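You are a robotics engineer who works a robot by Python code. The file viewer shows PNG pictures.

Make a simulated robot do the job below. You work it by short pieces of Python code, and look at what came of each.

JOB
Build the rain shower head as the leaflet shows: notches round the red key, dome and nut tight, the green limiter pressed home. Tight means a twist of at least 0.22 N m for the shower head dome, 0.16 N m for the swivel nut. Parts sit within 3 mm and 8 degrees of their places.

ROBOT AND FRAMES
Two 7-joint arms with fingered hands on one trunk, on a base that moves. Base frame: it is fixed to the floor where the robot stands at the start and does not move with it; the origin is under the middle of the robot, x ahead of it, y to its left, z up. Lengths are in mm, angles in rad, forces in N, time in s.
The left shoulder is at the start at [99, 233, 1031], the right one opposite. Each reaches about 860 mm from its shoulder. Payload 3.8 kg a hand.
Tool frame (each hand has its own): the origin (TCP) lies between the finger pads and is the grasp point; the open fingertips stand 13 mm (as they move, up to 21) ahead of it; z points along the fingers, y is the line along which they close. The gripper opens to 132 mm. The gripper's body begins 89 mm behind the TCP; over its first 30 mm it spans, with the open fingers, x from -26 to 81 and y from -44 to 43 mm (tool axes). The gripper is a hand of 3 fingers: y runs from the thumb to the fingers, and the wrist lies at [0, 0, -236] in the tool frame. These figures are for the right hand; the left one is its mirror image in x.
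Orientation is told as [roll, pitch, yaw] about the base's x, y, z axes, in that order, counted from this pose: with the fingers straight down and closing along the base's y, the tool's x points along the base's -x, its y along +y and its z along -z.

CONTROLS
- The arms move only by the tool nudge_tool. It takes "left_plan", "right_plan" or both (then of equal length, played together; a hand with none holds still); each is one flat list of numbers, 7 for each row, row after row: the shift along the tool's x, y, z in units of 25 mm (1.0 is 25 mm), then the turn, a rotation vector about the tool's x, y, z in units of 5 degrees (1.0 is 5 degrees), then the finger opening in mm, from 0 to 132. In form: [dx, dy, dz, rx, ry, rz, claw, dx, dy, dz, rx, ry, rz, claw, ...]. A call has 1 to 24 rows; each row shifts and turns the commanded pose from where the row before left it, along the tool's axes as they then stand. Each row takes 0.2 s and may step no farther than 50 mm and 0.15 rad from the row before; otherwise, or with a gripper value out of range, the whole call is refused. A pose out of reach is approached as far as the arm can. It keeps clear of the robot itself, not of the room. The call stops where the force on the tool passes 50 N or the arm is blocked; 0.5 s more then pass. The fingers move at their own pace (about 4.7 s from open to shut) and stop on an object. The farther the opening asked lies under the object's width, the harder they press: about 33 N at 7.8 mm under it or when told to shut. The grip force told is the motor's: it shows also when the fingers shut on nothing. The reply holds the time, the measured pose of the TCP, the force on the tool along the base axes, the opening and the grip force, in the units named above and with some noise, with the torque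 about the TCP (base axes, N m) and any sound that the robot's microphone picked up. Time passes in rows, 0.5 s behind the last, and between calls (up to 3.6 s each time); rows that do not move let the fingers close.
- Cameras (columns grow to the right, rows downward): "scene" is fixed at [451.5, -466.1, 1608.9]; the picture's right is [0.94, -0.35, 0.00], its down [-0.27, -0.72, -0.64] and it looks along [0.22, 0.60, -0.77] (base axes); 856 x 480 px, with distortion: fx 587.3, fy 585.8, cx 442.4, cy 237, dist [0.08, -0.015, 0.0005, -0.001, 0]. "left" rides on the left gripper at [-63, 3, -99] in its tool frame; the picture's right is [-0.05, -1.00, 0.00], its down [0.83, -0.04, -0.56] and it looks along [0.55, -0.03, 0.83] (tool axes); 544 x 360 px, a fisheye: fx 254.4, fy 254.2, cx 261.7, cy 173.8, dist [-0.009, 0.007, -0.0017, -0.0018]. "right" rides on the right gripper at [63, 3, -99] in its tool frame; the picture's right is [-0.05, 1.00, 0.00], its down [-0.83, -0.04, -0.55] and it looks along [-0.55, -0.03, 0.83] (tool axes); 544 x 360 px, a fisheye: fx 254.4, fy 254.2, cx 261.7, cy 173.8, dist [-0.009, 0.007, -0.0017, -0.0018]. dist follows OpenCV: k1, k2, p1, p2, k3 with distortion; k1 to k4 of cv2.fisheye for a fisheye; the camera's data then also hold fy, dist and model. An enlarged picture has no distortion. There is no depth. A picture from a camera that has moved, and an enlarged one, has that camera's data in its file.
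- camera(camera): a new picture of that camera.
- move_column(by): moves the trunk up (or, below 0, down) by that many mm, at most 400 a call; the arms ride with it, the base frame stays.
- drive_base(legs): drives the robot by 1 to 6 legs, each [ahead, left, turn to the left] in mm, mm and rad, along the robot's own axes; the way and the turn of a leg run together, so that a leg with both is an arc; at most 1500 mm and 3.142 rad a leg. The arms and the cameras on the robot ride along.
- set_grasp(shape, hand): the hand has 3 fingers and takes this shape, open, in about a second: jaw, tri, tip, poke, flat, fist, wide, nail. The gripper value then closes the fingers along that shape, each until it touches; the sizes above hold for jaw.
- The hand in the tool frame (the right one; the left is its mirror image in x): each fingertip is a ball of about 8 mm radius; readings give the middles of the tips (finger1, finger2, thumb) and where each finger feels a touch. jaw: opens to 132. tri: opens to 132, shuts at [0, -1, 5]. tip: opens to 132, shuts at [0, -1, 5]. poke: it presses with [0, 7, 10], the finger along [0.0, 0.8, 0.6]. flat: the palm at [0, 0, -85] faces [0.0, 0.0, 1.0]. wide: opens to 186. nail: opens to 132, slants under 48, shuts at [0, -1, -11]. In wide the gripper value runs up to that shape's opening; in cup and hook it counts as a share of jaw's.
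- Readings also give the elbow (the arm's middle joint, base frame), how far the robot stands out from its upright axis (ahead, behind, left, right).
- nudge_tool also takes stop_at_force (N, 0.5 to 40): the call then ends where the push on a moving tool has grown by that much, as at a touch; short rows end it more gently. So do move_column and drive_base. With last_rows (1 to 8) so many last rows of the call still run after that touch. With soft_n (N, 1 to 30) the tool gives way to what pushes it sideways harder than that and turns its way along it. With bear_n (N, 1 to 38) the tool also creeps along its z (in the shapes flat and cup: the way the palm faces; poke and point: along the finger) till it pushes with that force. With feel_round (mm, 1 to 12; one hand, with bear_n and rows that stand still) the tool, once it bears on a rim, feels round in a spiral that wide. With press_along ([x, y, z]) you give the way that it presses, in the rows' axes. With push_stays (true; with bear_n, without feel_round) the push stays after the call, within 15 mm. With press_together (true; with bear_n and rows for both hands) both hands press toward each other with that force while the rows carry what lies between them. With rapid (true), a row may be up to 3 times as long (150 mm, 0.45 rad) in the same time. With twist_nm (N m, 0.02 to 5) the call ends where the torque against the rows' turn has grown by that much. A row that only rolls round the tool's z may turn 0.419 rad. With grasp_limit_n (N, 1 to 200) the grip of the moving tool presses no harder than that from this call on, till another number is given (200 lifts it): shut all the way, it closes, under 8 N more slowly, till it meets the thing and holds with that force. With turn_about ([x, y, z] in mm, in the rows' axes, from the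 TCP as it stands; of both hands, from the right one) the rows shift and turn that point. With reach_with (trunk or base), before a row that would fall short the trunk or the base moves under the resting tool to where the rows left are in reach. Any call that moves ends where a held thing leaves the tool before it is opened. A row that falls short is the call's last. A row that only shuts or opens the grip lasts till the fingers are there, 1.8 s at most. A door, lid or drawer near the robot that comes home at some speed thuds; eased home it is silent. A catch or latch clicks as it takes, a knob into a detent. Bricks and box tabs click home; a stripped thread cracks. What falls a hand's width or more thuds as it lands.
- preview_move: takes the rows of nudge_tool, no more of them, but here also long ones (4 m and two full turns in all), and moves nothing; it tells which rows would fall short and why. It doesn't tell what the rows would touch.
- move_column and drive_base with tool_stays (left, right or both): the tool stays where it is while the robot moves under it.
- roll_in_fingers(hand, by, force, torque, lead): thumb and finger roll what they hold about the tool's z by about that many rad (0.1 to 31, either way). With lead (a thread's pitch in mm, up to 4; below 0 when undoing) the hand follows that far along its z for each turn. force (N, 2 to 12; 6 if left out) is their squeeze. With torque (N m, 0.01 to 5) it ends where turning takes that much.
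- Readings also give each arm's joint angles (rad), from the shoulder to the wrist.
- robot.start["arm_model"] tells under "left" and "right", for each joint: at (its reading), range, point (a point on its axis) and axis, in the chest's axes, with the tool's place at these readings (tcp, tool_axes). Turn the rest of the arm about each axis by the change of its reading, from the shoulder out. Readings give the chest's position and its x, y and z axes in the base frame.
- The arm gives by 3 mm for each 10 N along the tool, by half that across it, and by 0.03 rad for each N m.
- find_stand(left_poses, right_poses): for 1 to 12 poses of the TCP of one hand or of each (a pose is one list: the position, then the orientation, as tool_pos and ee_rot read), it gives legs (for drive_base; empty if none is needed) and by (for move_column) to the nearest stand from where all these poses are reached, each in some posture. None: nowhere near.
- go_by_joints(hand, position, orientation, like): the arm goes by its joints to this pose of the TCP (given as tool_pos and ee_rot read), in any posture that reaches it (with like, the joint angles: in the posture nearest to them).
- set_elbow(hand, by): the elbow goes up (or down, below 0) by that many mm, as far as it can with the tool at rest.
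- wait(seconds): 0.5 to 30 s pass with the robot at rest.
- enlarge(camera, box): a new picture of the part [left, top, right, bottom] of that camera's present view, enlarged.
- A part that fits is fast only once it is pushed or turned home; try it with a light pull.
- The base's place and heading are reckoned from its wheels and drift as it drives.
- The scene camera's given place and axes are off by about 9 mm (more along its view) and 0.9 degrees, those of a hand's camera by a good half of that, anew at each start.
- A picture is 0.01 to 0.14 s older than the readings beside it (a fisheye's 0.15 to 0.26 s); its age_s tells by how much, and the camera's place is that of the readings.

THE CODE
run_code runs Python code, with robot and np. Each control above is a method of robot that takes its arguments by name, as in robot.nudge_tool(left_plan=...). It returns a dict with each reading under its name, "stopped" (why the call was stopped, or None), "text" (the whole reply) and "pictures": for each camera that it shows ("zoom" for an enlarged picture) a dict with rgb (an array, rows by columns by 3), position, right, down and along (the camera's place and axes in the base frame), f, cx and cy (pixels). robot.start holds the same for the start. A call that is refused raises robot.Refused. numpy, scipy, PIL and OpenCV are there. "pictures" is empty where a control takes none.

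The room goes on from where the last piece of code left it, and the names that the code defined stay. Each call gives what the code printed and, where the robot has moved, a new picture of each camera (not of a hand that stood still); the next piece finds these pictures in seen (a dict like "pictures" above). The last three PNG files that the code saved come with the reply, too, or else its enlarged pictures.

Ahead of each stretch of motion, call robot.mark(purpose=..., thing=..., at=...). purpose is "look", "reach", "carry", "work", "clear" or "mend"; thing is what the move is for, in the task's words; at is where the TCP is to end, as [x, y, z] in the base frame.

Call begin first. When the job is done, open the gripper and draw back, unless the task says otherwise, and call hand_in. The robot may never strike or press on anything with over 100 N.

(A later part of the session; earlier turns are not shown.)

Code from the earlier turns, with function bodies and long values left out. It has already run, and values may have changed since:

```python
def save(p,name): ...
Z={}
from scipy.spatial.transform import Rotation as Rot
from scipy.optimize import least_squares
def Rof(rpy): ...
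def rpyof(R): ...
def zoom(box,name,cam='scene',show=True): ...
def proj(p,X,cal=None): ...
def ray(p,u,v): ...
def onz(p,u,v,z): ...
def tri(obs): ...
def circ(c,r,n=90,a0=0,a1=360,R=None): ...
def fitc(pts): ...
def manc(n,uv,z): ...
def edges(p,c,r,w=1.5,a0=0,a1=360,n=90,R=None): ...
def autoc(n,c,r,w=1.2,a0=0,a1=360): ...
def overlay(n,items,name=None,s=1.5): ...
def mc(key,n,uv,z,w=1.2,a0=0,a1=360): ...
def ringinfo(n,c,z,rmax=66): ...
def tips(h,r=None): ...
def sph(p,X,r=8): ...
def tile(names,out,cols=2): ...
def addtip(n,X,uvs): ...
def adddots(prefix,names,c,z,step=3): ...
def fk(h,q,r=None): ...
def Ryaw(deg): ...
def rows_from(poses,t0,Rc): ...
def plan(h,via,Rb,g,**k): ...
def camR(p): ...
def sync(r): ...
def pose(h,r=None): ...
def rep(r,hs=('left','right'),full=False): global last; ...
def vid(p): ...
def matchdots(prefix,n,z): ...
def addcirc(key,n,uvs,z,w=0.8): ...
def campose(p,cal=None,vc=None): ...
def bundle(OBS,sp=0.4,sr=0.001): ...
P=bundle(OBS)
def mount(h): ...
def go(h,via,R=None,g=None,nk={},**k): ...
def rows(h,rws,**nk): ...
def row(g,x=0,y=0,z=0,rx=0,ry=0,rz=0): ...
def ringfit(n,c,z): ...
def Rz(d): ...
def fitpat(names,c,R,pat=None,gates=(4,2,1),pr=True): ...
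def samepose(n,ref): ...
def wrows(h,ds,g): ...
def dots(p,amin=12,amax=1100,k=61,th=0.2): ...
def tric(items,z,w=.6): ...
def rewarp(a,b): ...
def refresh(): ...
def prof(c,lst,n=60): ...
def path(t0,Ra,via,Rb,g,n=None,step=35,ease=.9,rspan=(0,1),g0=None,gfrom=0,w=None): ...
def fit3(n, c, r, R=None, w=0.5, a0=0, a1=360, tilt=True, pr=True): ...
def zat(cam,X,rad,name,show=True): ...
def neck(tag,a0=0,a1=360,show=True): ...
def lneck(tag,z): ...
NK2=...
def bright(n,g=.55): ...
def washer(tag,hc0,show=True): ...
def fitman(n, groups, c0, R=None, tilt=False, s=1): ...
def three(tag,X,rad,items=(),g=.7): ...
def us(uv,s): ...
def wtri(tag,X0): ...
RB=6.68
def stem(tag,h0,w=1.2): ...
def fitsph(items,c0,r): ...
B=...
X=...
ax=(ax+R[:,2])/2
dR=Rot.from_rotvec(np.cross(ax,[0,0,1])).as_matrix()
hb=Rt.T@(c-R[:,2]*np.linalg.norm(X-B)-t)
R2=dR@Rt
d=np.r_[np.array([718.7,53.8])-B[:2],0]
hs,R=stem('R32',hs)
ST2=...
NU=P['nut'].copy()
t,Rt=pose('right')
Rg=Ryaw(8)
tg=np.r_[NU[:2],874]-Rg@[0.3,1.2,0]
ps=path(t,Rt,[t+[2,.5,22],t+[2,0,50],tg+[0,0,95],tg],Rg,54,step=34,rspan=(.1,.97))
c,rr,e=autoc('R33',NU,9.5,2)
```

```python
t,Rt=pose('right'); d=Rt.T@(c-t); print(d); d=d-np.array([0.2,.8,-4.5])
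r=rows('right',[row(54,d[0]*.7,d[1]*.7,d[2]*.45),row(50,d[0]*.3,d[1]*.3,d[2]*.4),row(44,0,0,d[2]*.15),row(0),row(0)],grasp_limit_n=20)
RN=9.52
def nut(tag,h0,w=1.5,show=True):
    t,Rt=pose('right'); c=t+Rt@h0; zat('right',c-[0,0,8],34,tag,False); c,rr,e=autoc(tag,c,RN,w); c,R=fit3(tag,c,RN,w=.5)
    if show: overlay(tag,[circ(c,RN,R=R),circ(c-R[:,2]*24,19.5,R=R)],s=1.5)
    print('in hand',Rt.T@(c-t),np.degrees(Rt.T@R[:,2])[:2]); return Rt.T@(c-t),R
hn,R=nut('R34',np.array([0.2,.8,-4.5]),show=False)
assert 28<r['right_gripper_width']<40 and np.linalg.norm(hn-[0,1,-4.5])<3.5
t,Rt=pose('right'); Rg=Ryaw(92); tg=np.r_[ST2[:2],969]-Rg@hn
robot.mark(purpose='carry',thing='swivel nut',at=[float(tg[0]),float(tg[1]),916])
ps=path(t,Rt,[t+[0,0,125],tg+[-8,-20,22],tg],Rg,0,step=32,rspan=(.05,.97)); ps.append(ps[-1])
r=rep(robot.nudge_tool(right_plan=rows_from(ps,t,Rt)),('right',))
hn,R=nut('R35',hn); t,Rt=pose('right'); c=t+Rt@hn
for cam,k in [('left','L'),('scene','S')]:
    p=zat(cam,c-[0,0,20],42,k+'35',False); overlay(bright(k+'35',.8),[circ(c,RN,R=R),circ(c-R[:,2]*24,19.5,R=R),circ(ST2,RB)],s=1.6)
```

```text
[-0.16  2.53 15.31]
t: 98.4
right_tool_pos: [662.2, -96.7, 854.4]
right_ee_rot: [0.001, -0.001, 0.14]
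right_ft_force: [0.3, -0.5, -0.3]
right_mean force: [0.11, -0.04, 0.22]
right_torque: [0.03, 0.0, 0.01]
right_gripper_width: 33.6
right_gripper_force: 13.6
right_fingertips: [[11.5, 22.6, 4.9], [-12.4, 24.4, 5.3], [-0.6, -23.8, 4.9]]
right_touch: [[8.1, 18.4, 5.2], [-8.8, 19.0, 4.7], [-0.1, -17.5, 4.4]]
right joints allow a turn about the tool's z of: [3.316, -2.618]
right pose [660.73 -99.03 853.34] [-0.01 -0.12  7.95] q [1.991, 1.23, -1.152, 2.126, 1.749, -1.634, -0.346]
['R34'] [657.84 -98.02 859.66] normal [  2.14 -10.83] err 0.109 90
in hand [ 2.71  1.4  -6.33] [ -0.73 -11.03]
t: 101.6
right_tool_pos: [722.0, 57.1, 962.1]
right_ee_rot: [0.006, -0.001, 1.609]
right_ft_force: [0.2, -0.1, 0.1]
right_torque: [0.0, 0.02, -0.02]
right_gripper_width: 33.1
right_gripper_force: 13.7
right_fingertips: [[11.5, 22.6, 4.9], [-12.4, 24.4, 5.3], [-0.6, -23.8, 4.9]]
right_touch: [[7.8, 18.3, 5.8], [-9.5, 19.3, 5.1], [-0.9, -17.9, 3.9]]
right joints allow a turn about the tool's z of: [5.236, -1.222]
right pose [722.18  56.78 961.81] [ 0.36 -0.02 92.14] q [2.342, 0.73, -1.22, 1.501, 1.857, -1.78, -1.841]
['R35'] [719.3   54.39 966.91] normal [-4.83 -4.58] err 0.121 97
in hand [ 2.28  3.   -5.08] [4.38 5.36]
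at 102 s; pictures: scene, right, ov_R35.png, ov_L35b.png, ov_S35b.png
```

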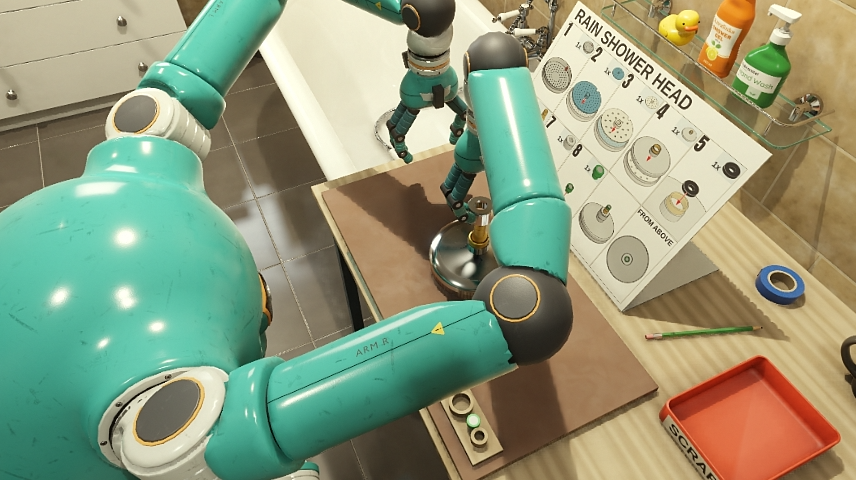

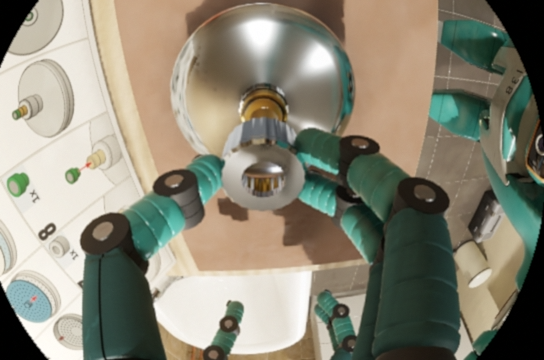

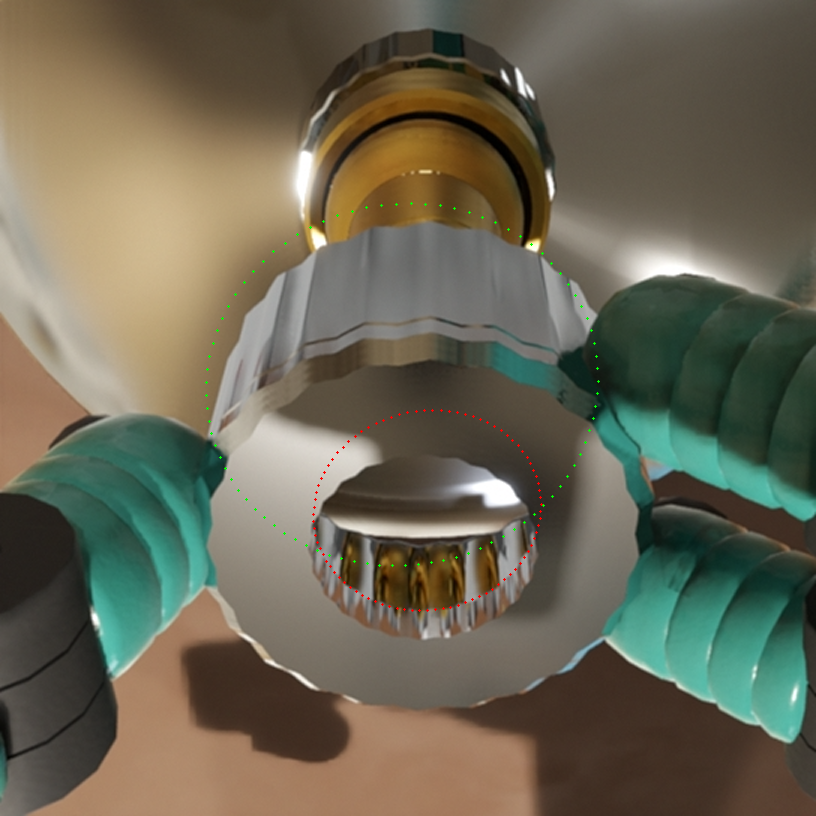

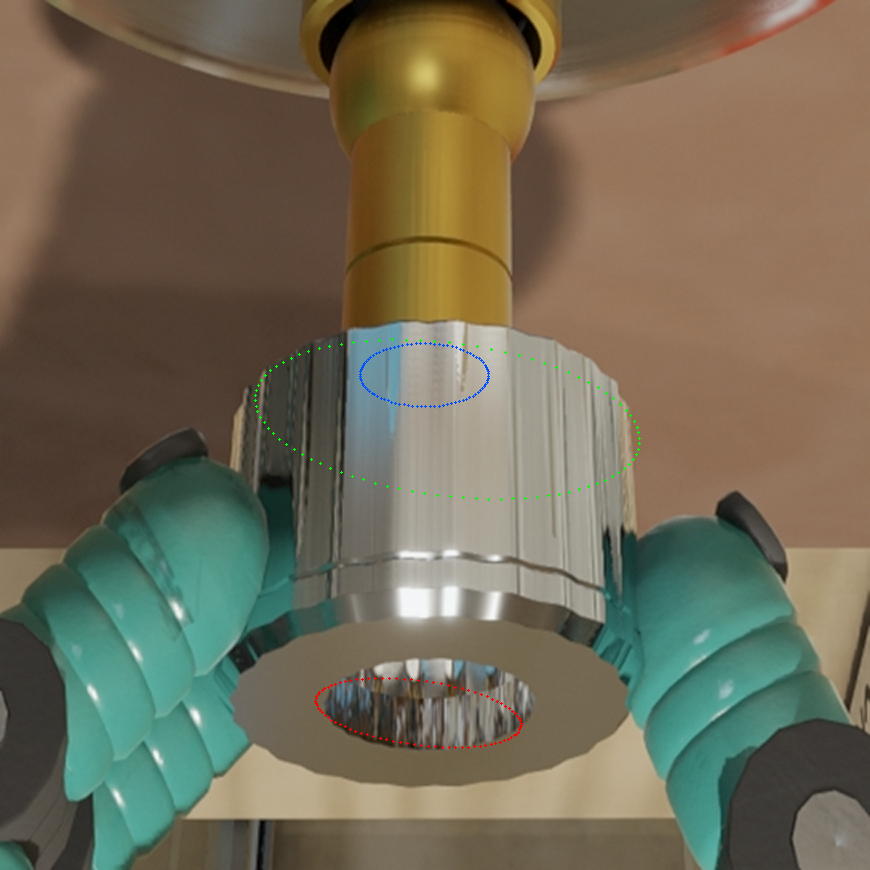

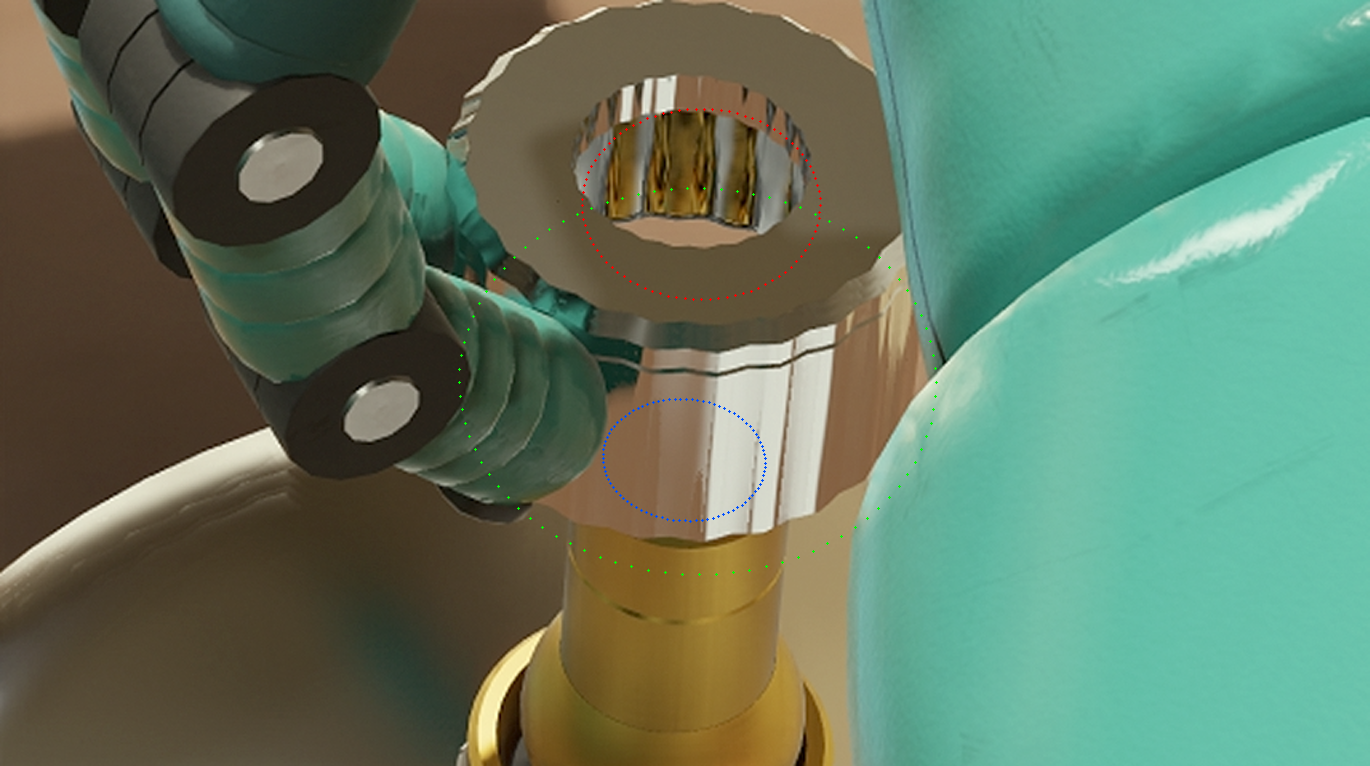

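```python
def fitmulti(items,c0,tilt=True):
    G=[]
    for n,s,r_,dz,uv in items:
        o,Rc=campose(Z[n]); e=(np.array(uv,float)+.5)/s-.5; G.append((o,r_,dz,np.c_[(e-[Z[n]['cx'],Z[n]['cy']])/Z[n]['f'],np.ones(len(e))]@Rc.T))
    def f(x):
        nn=Rot.from_rotvec([x[3],x[4],0]).as_matrix()[:,2]; out=[]
        for o,r_,dz,D in G:
            cc=c0+x[:3]-dz*nn; X=o+D*((cc-o)@nn/(D@nn))[:,None]; out.append(np.linalg.norm(X-cc,axis=1)-r_)
        return np.r_[np.concatenate(out),x[3:]*(0.01 if tilt else 1e3)]
    q=least_squares(f,np.zeros(5)); R=Rot.from_rotvec([q.x[3],q.x[4],0]).as_matrix()
    print(c0+q.x[:3],'normal',np.degrees(R[:2,2]),'res',np.round(q.fun,1)); return c0+q.x[:3],R
c0=np.array([719.5,57,967.])
cN,RNn=fitmulti([('L35',1.6,RN,0,[(323,703),(535,703),(429,658),(429,748)]),('S35',1.6,RN,0,[(573,160),(810,163),(691,74),(691,247)]),
 ('L35',1.6,17.8,0,[(429,785),(429,618),(233,703),(629,700)]),('S35',1.6,17.8,0,[(691,2),(700,323),(467,160)]),
 ('L35',1.6,19.5,24,[(430,321),(350,329),(510,326),(590,354),(275,361)]),('S35',1.6,19.5,24,[(705,541),(590,527),(810,515)])],c0)
cr,Rr=fitmulti([('R35',1.5,RN,0,[(311,543),(538,543),(425,455),(425,638)]),('R35',1.5,17.8,0,[(425,708),(425,361),(211,540),(639,540)]),('R35',1.5,19.5,24,[(425,223),(315,252),(540,255),(245,325)])],c0)
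t,Rt=pose('right'); hn=Rt.T@(cr-t); print('in hand',hn,np.degrees(Rt.T@Rr[:,2])[:2],'tool axis',np.degrees(-Rt[:2,2]))
```

```text
[720.21  58.39 967.6 ] normal [0.06 0.91] res [ 0.2 -0.   0.3 -0.1 -0.  -0.   0.2  0.1  0.1 -0.1  0.1  0.2  0.1  0.1  0.2 -0.4 -0.1  0.1  0.4 -0.1  0.1  0.1  0.  -0.   0. ]
[719.6   57.42 967.93] normal [0.76 0.4 ] res [ 0.   0.  -0.1 -0.1 -0.1  0.   0.1  0.1 -0.1 -0.  -0.  -0.  -0.   0. ]
in hand [-0.74  2.6  -6.1 ] [-0.38 -0.41] tool axis [ 0.37 -0.  ]
at 102 s; pictures: none, as the robot has not moved
```

```python
ax=np.array([np.radians(.4),np.radians(.6),1]); dR=Rot.from_rotvec(np.cross(ax,[0,0,1])).as_matrix(); R2=dR@Rt
d=np.r_[np.array([719.1,53.4])-cN[:2],0]; t2=t+Rt@hn-R2@hn+d
ps=[(t2+[0,0,-z],R2,0) for z in [1.5,8,16,21,22.5,22.5]]
r=rep(robot.nudge_tool(right_plan=rows_from(ps,t,Rt)),('right',))
def nutview(tag,c):
    for cam,k in [('left','L'),('scene','S')]:
        p=zat(cam,c-[0,0,14],36,k+tag,False); overlay(bright(k+tag,.8),[circ(c,RN,60),circ(c,17.8,60),circ(c-[0,0,24],19.5,60),circ(ST2,RB,40)],s=1.6)
    t,Rt=pose('right'); p=zat('right',t+Rt@hn,30,'R'+tag,False); overlay('R'+tag,[circ(t+Rt@hn,RN,60)],s=1.5)
nutview('36',np.array([719.1,53.4,945.1]))
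```

```text
t: 102.9
right_tool_pos: [720.6, 52.3, 939.7]
right_ee_rot: [-0.004, -0.012, 1.61]
right_ft_force: [0.5, -0.1, -0.2]
right_torque: [-0.02, -0.04, -0.03]
right_gripper_width: 33.1
right_gripper_force: 14.1
right_fingertips: [[11.5, 22.6, 4.9], [-12.4, 24.4, 5.3], [-0.6, -23.8, 4.9]]
right_touch: [[8.2, 19.6, 5.6], [-8.4, 18.7, 5.3], [-0.2, -18.1, 3.7]]
right joints allow a turn about the tool's z of: [5.236, -1.222]
right pose [720.31  51.93 940.94] [-0.35 -0.66 92.13] q [2.295, 0.756, -1.222, 1.571, 1.824, -1.738, -1.82]
at 103 s; pictures: scene, right, ov_L36b.png, ov_S36b.png, ov_R36.png
```

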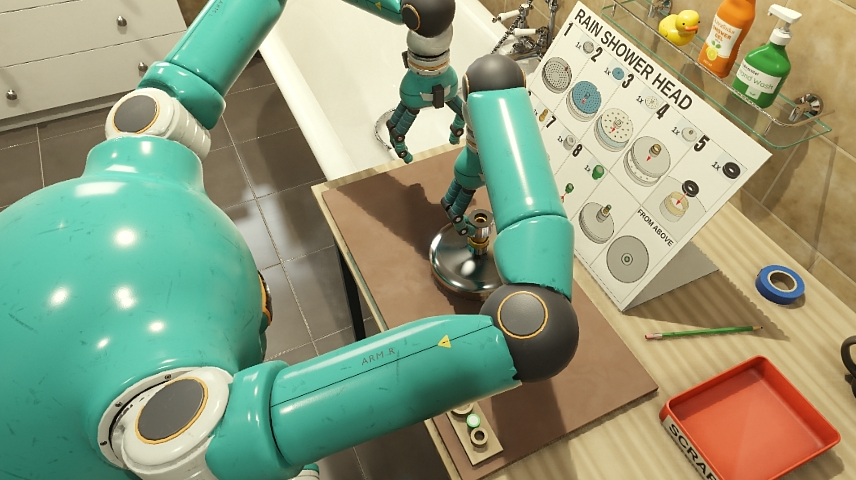

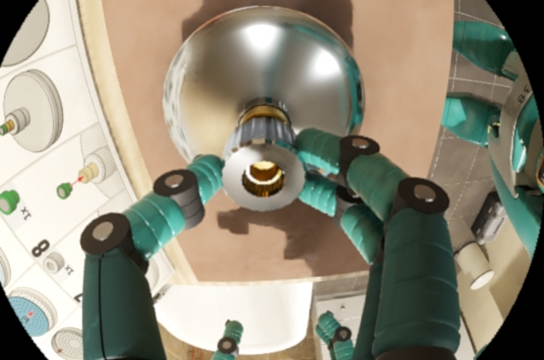

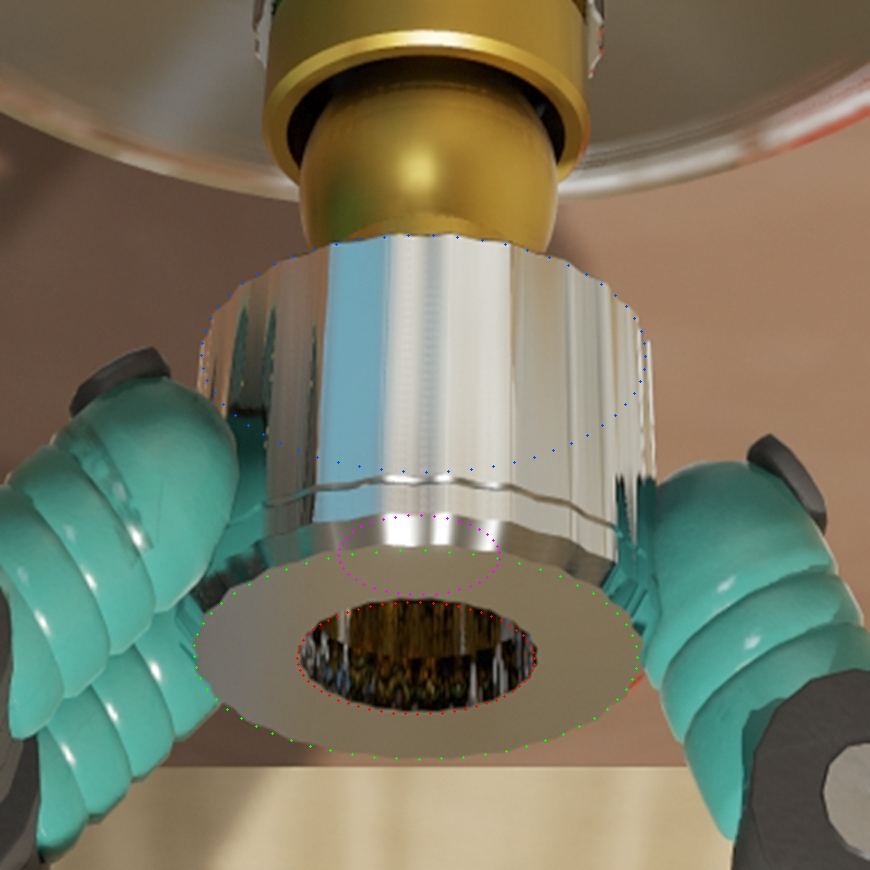

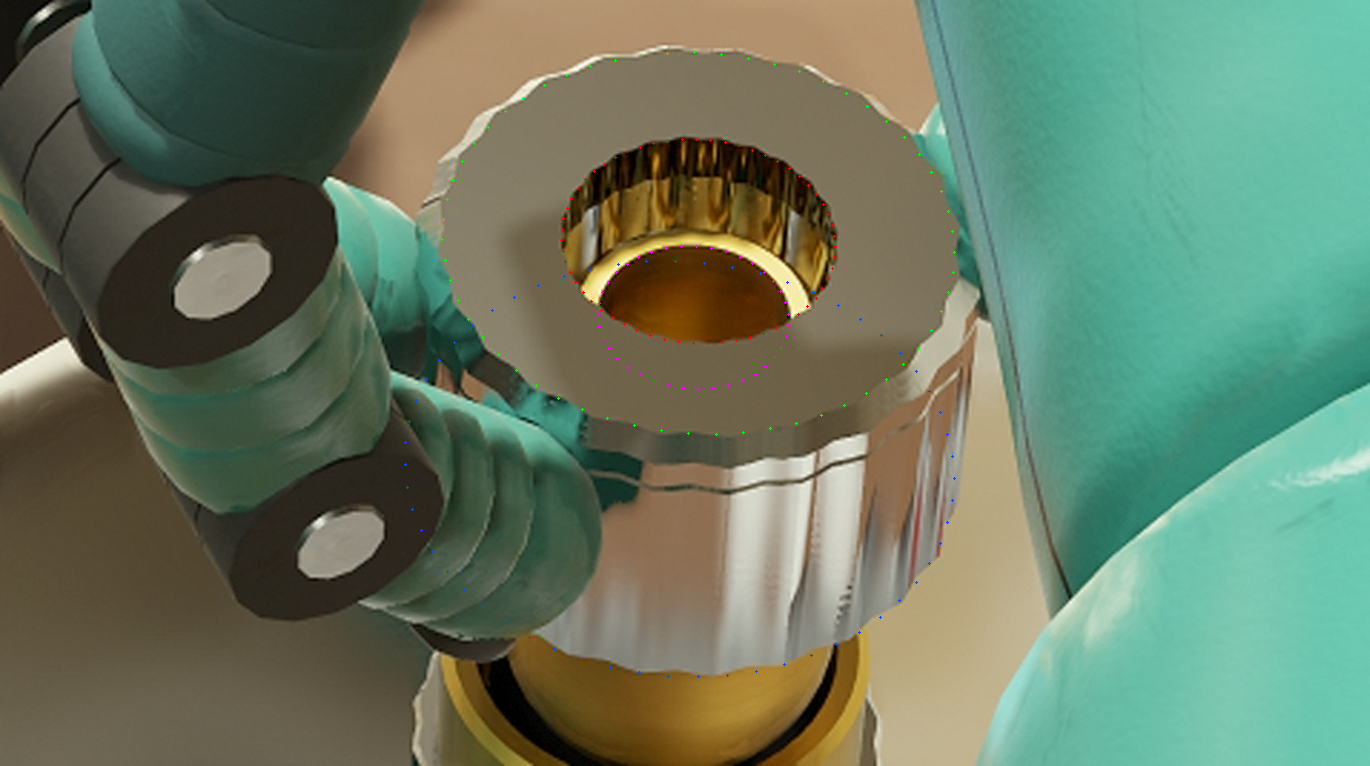

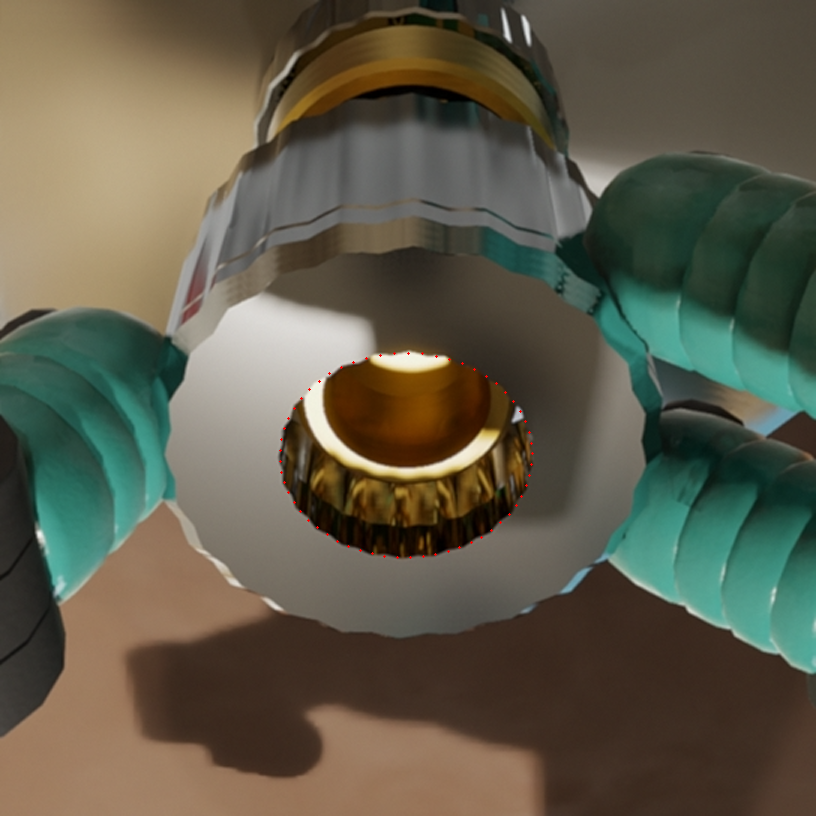

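```python
r=rows('right',wrows('right',[[0,0,-2]]*4+[[-.1,.15,-3]]*4+[[0,0,-1.2]]*6,0),stop_at_force=3)
t,Rt=pose('right'); z=(t[2]+r['right_tool_pos'][2])/2+5.4; print(z)
nutview('37',np.r_[NK2[:2],z])
```

```text
t: 106.2
right_tool_pos: [720.4, 53.0, 915.3]
right_ee_rot: [-0.003, -0.012, 1.61]
right_ft_force: [2.7, 0.1, 1.2]
right_torque: [-0.01, 0.04, 0.0]
right_gripper_width: 32.5
right_gripper_force: 17.0
right_fingertips: [[11.5, 22.6, 4.9], [-12.4, 24.4, 5.3], [-0.6, -23.8, 4.9]]
right_touch: [[8.0, 18.8, 5.1], [-9.7, 19.5, 4.4], [-0.1, -17.7, 2.5]]
right joints allow a turn about the tool's z of: [5.236, -1.222]
stopped in row 14 (right hand): the force on the tool changed by as much as was asked; the commanded pose now lies on the row's line, as far along as the tool got
right pose [720.68  51.54 915.87] [-0.19 -0.61 92.1 ] q [2.253, 0.754, -1.23, 1.602, 1.791, -1.707, -1.806]
920.9867168916412
at 106 s; pictures: scene, right, ov_L37b.png, ov_S37b.png, ov_R37.png
```

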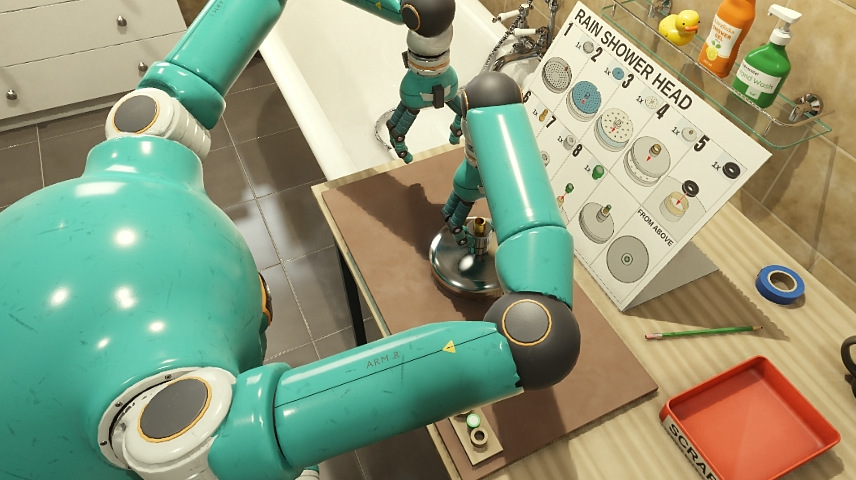

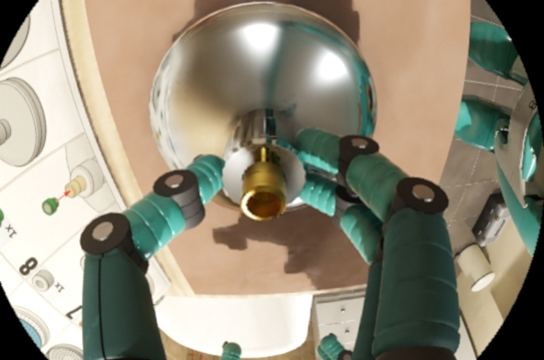

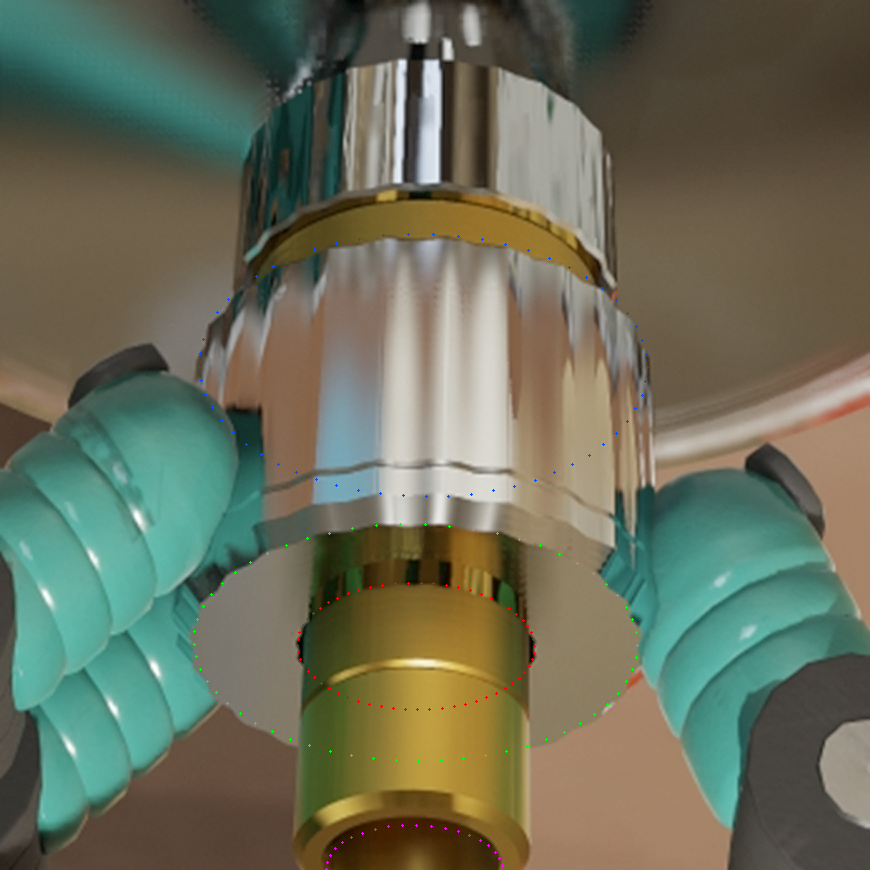

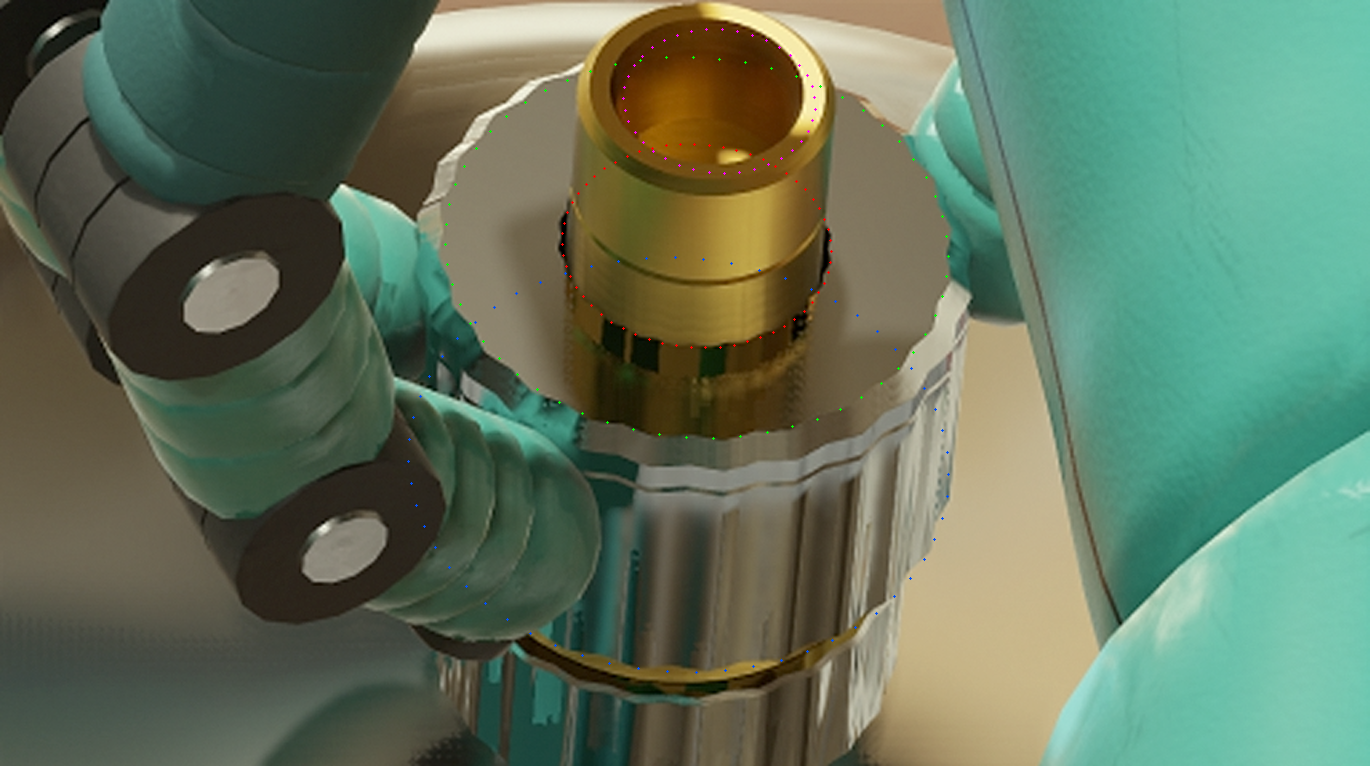

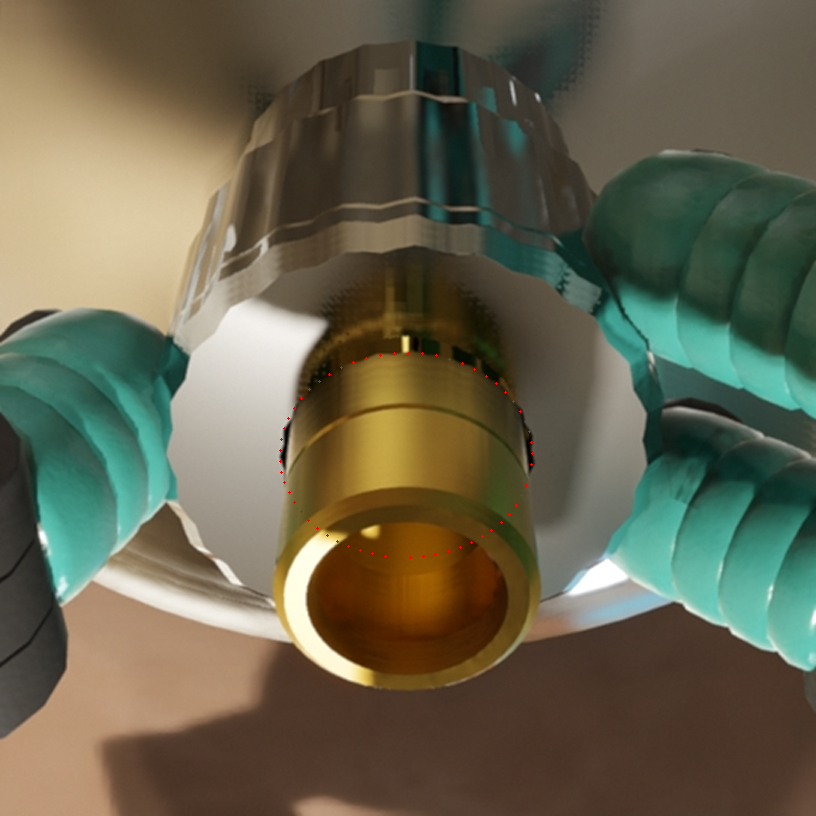

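```python
def level():
    t,Rt=pose('right'); w=np.degrees(Rt.T@np.cross(Rt[:,2],[0,0,-1])); return dict(rx=w[0],ry=w[1])
robot.mark(purpose='work',thing='swivel nut',at=[718.8,54.1,912])
t,Rt=pose('right'); s=Rt.T@np.array([.3,0,0])
r=rows('right',[row(0,s[0],s[1],rz=5,**level()),row(0,rz=10)]+[row(0,rz=12.7)]*21+[row(0,rz=6)],bear_n=4,twist_nm=0.13,turn_about=[float(hn[0]),float(hn[1]),5.0])
t,Rt=pose('right'); z=(t[2]+r['right_tool_pos'][2])/2+5.4; print(z)
nutview('38',np.r_[NK2[:2],z])
```

```text
t: 111.6
right_tool_pos: [719.4, 57.5, 914.8]
right_ee_rot: [0.002, 0.005, 2.867]
right_ft_force: [1.4, -1.0, 2.4]
right_torque: [-0.06, 0.0, 0.06]
right_gripper_width: 32.7
right_gripper_force: 20.0
right_fingertips: [[12.2, 24.3, 5.6], [-12.0, 25.4, 4.0], [0.5, -23.4, 2.4]]
right_touch: [[8.8, 19.1, 4.2], [-9.5, 19.9, 4.2], [0.0, -16.8, 3.0]]
right joints allow a turn about the tool's z of: [0.175, -6.109]
right pose [719.46  55.32 914.15] [ -0.04   0.23 164.14] q [2.719, 0.737, -1.915, 1.599, 2.22, -1.274, 3.03]
919.8750043050389
at 112 s; pictures: scene, right, ov_L38b.png, ov_S38b.png, ov_R38.png
```

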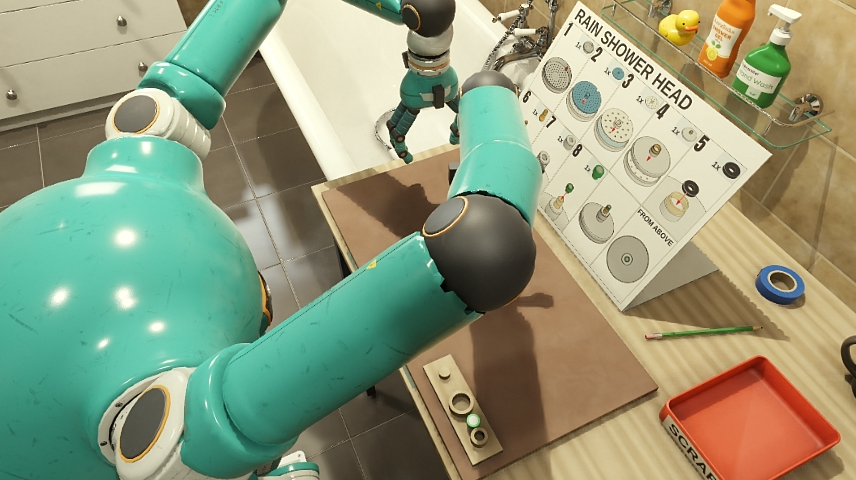

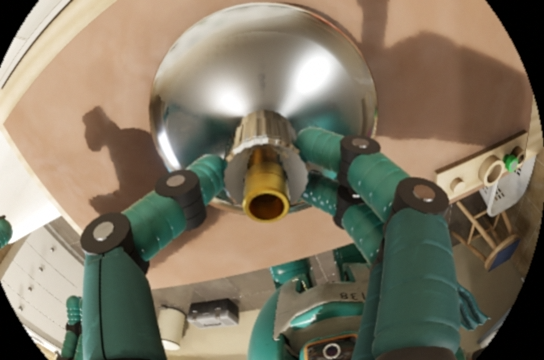

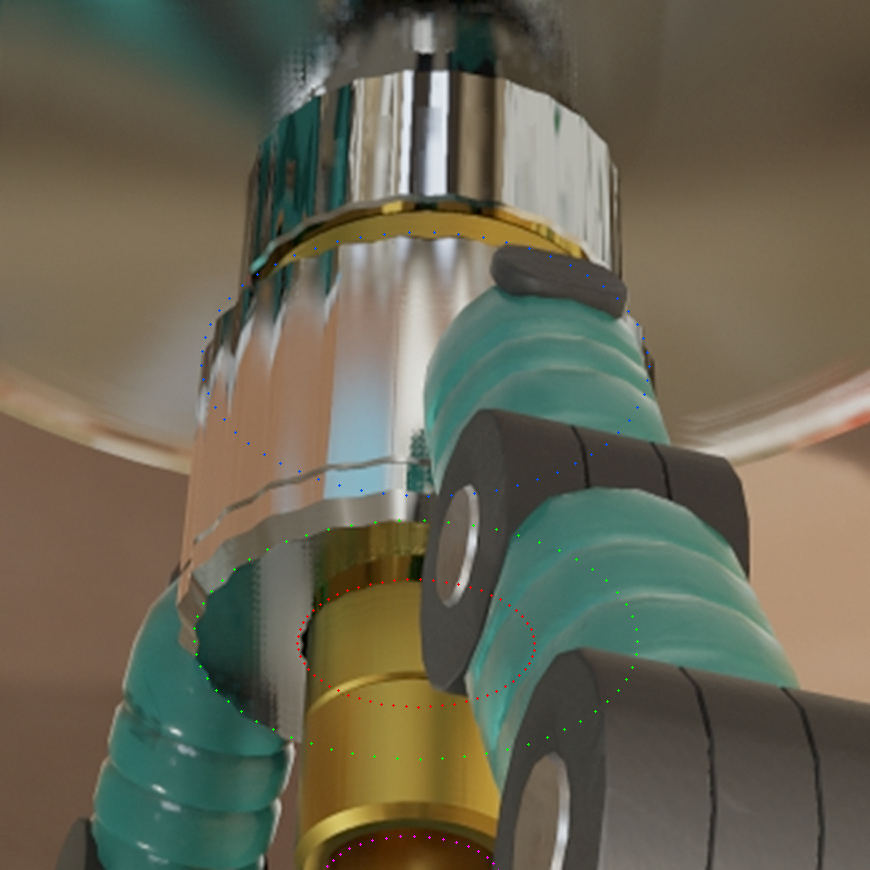

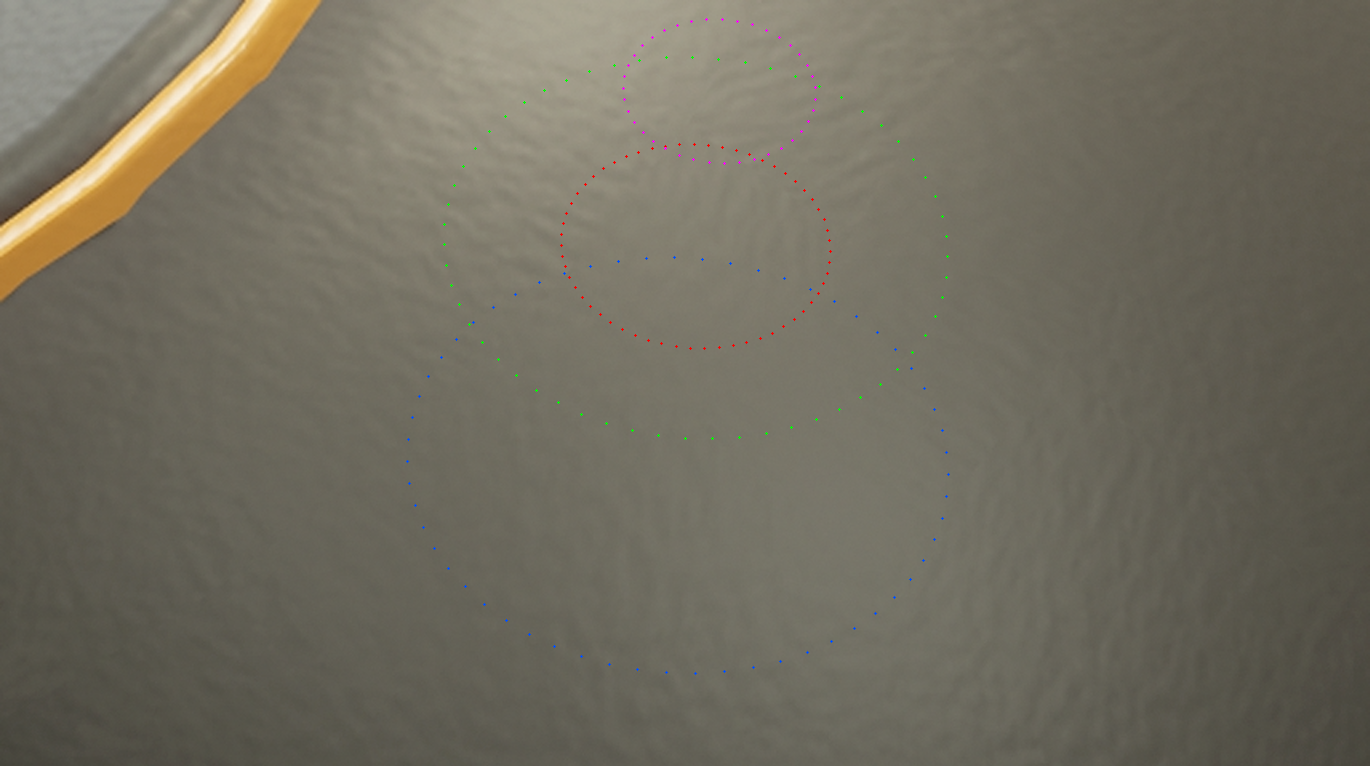

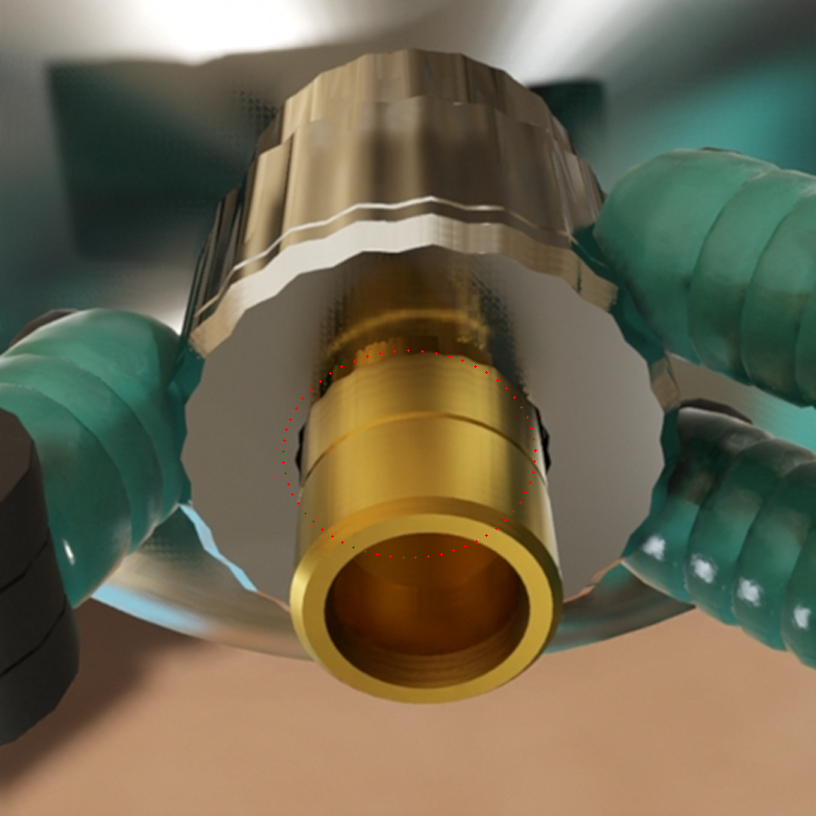

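```python
r=rows('right',[row(47),row(47,-.9,2.0,-.6,rz=-8)]+[row(47,rz=-23)]*13+[row(44,rz=-10),row(0),row(0)],turn_about=[0,1.7,5.])
def stemtop(tag,h0,w=2):
    t,Rt=pose('right'); c=t+Rt@h0; zat('right',c-[0,0,8],30,tag,False); c,rr,e=autoc(tag,c,RB,w); c,R=fit3(tag,c,RB,w=.4)
    overlay(tag,[circ(c,RB,R=R)],s=1.5); print('in hand',Rt.T@(c-t)); return Rt.T@(c-t)
hs=stemtop('R39',np.array([0,1.7,-23.]),1.0)
```

```text
t: 117.4
right_tool_pos: [718.1, 54.8, 911.6]
right_ee_rot: [0.0, 0.002, 2.115]
right_ft_force: [2.2, 1.4, -0.7]
right_mean force: [2.18, 1.29, 0.31]
right_torque: [-0.02, -0.01, -0.02]
right_gripper_width: 32.3
right_gripper_force: 20.1
right_fingertips: [[11.9, 23.6, 5.0], [-11.9, 23.3, 5.2], [-0.3, -23.3, 3.3]]
right_touch: [[8.8, 19.3, 4.9], [-8.6, 17.8, 5.3], [0.6, -18.5, 4.0]]
right joints allow a turn about the tool's z of: [5.76, -0.698]
right pose [717.5   54.46 911.37] [  0.03   0.04 121.36] q [2.272, 0.752, -1.269, 1.607, 1.806, -1.686, -2.309]
['R39'] [716.14  52.47 934.83] normal [-1.4  -1.86] err 0.038 101
in hand [  1.01   2.21 -23.46]
at 117 s; pictures: scene, right, ov_R39.png
```

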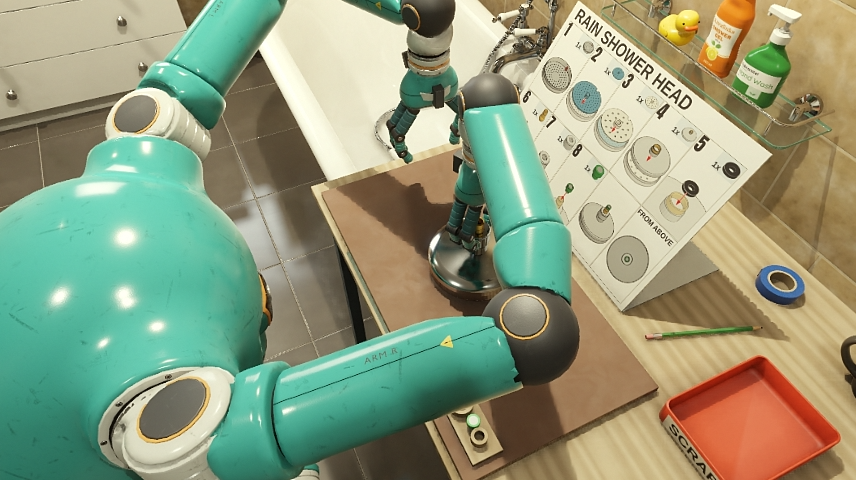

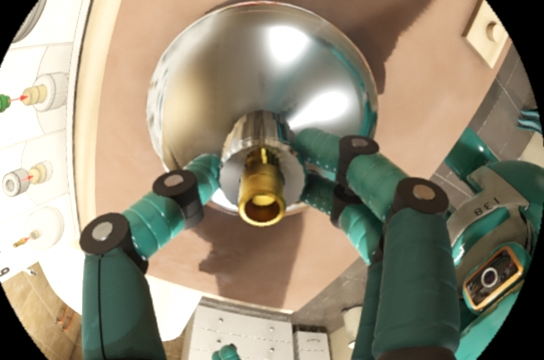

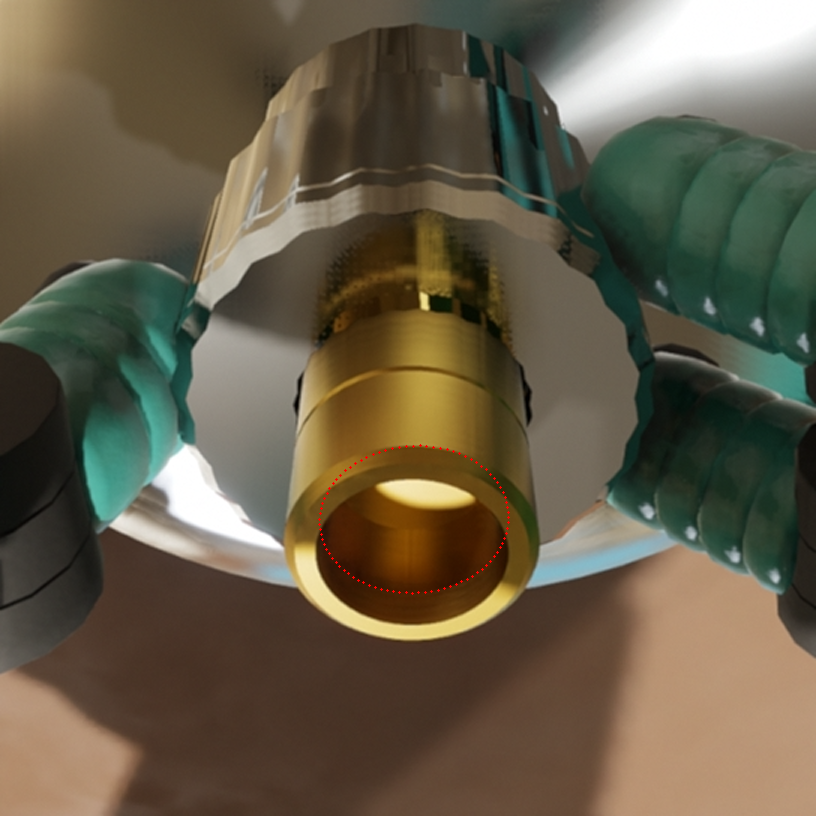

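```python
t,Rt=pose('right')
c,rr=manc('R39',us([(318,548),(507,548),(412,477),(412,624)],1.5),937.3); c,R=fit3('R39',c,RB,w=.4); hs=Rt.T@(c-t); print(hs)
s=Rt.T@np.array([.4,.2,0])
r=rows('right',[row(0,s[0],s[1],rz=5)]+[row(0,rz=10)]*23,bear_n=5,twist_nm=0.13,turn_about=[float(hs[0]),float(hs[1]),5.0])
t,Rt=pose('right'); z=(t[2]+r['right_tool_pos'][2])/2+8; print(z); hn=np.r_[hs[:2],-8]
nutview('40',np.r_[NK2[:2],z])
```

```text
['R39'] [715.93  53.21 937.43] normal [ 0.1  -0.12] err 0.000 122
[  0.26   2.01 -26.06]
t: 122.7
right_tool_pos: [716.0, 55.7, 909.9]
right_ee_rot: [0.007, 0.0, -1.982]
right_ft_force: [2.2, 2.3, 5.8]
right_torque: [-0.05, -0.05, 0.02]
right_gripper_width: 32.4
right_gripper_force: 20.0
right_fingertips: [[11.9, 23.6, 5.0], [-11.9, 23.3, 5.2], [-0.5, -24.0, 3.4]]
right_touch: [[9.1, 18.4, 5.2], [-9.7, 19.2, 4.6], [-0.5, -18.1, 4.5]]
right joints allow a turn about the tool's z of: [1.571, -4.712]
right pose [715.51  53.73 909.47] [   0.35   -0.07 -113.53] q [2.391, 0.78, -1.445, 1.625, 1.904, -1.56, 1.766]
917.6852243650364
at 123 s; pictures: scene, right, ov_L40b.png, ov_S40b.png, ov_R40.png
```

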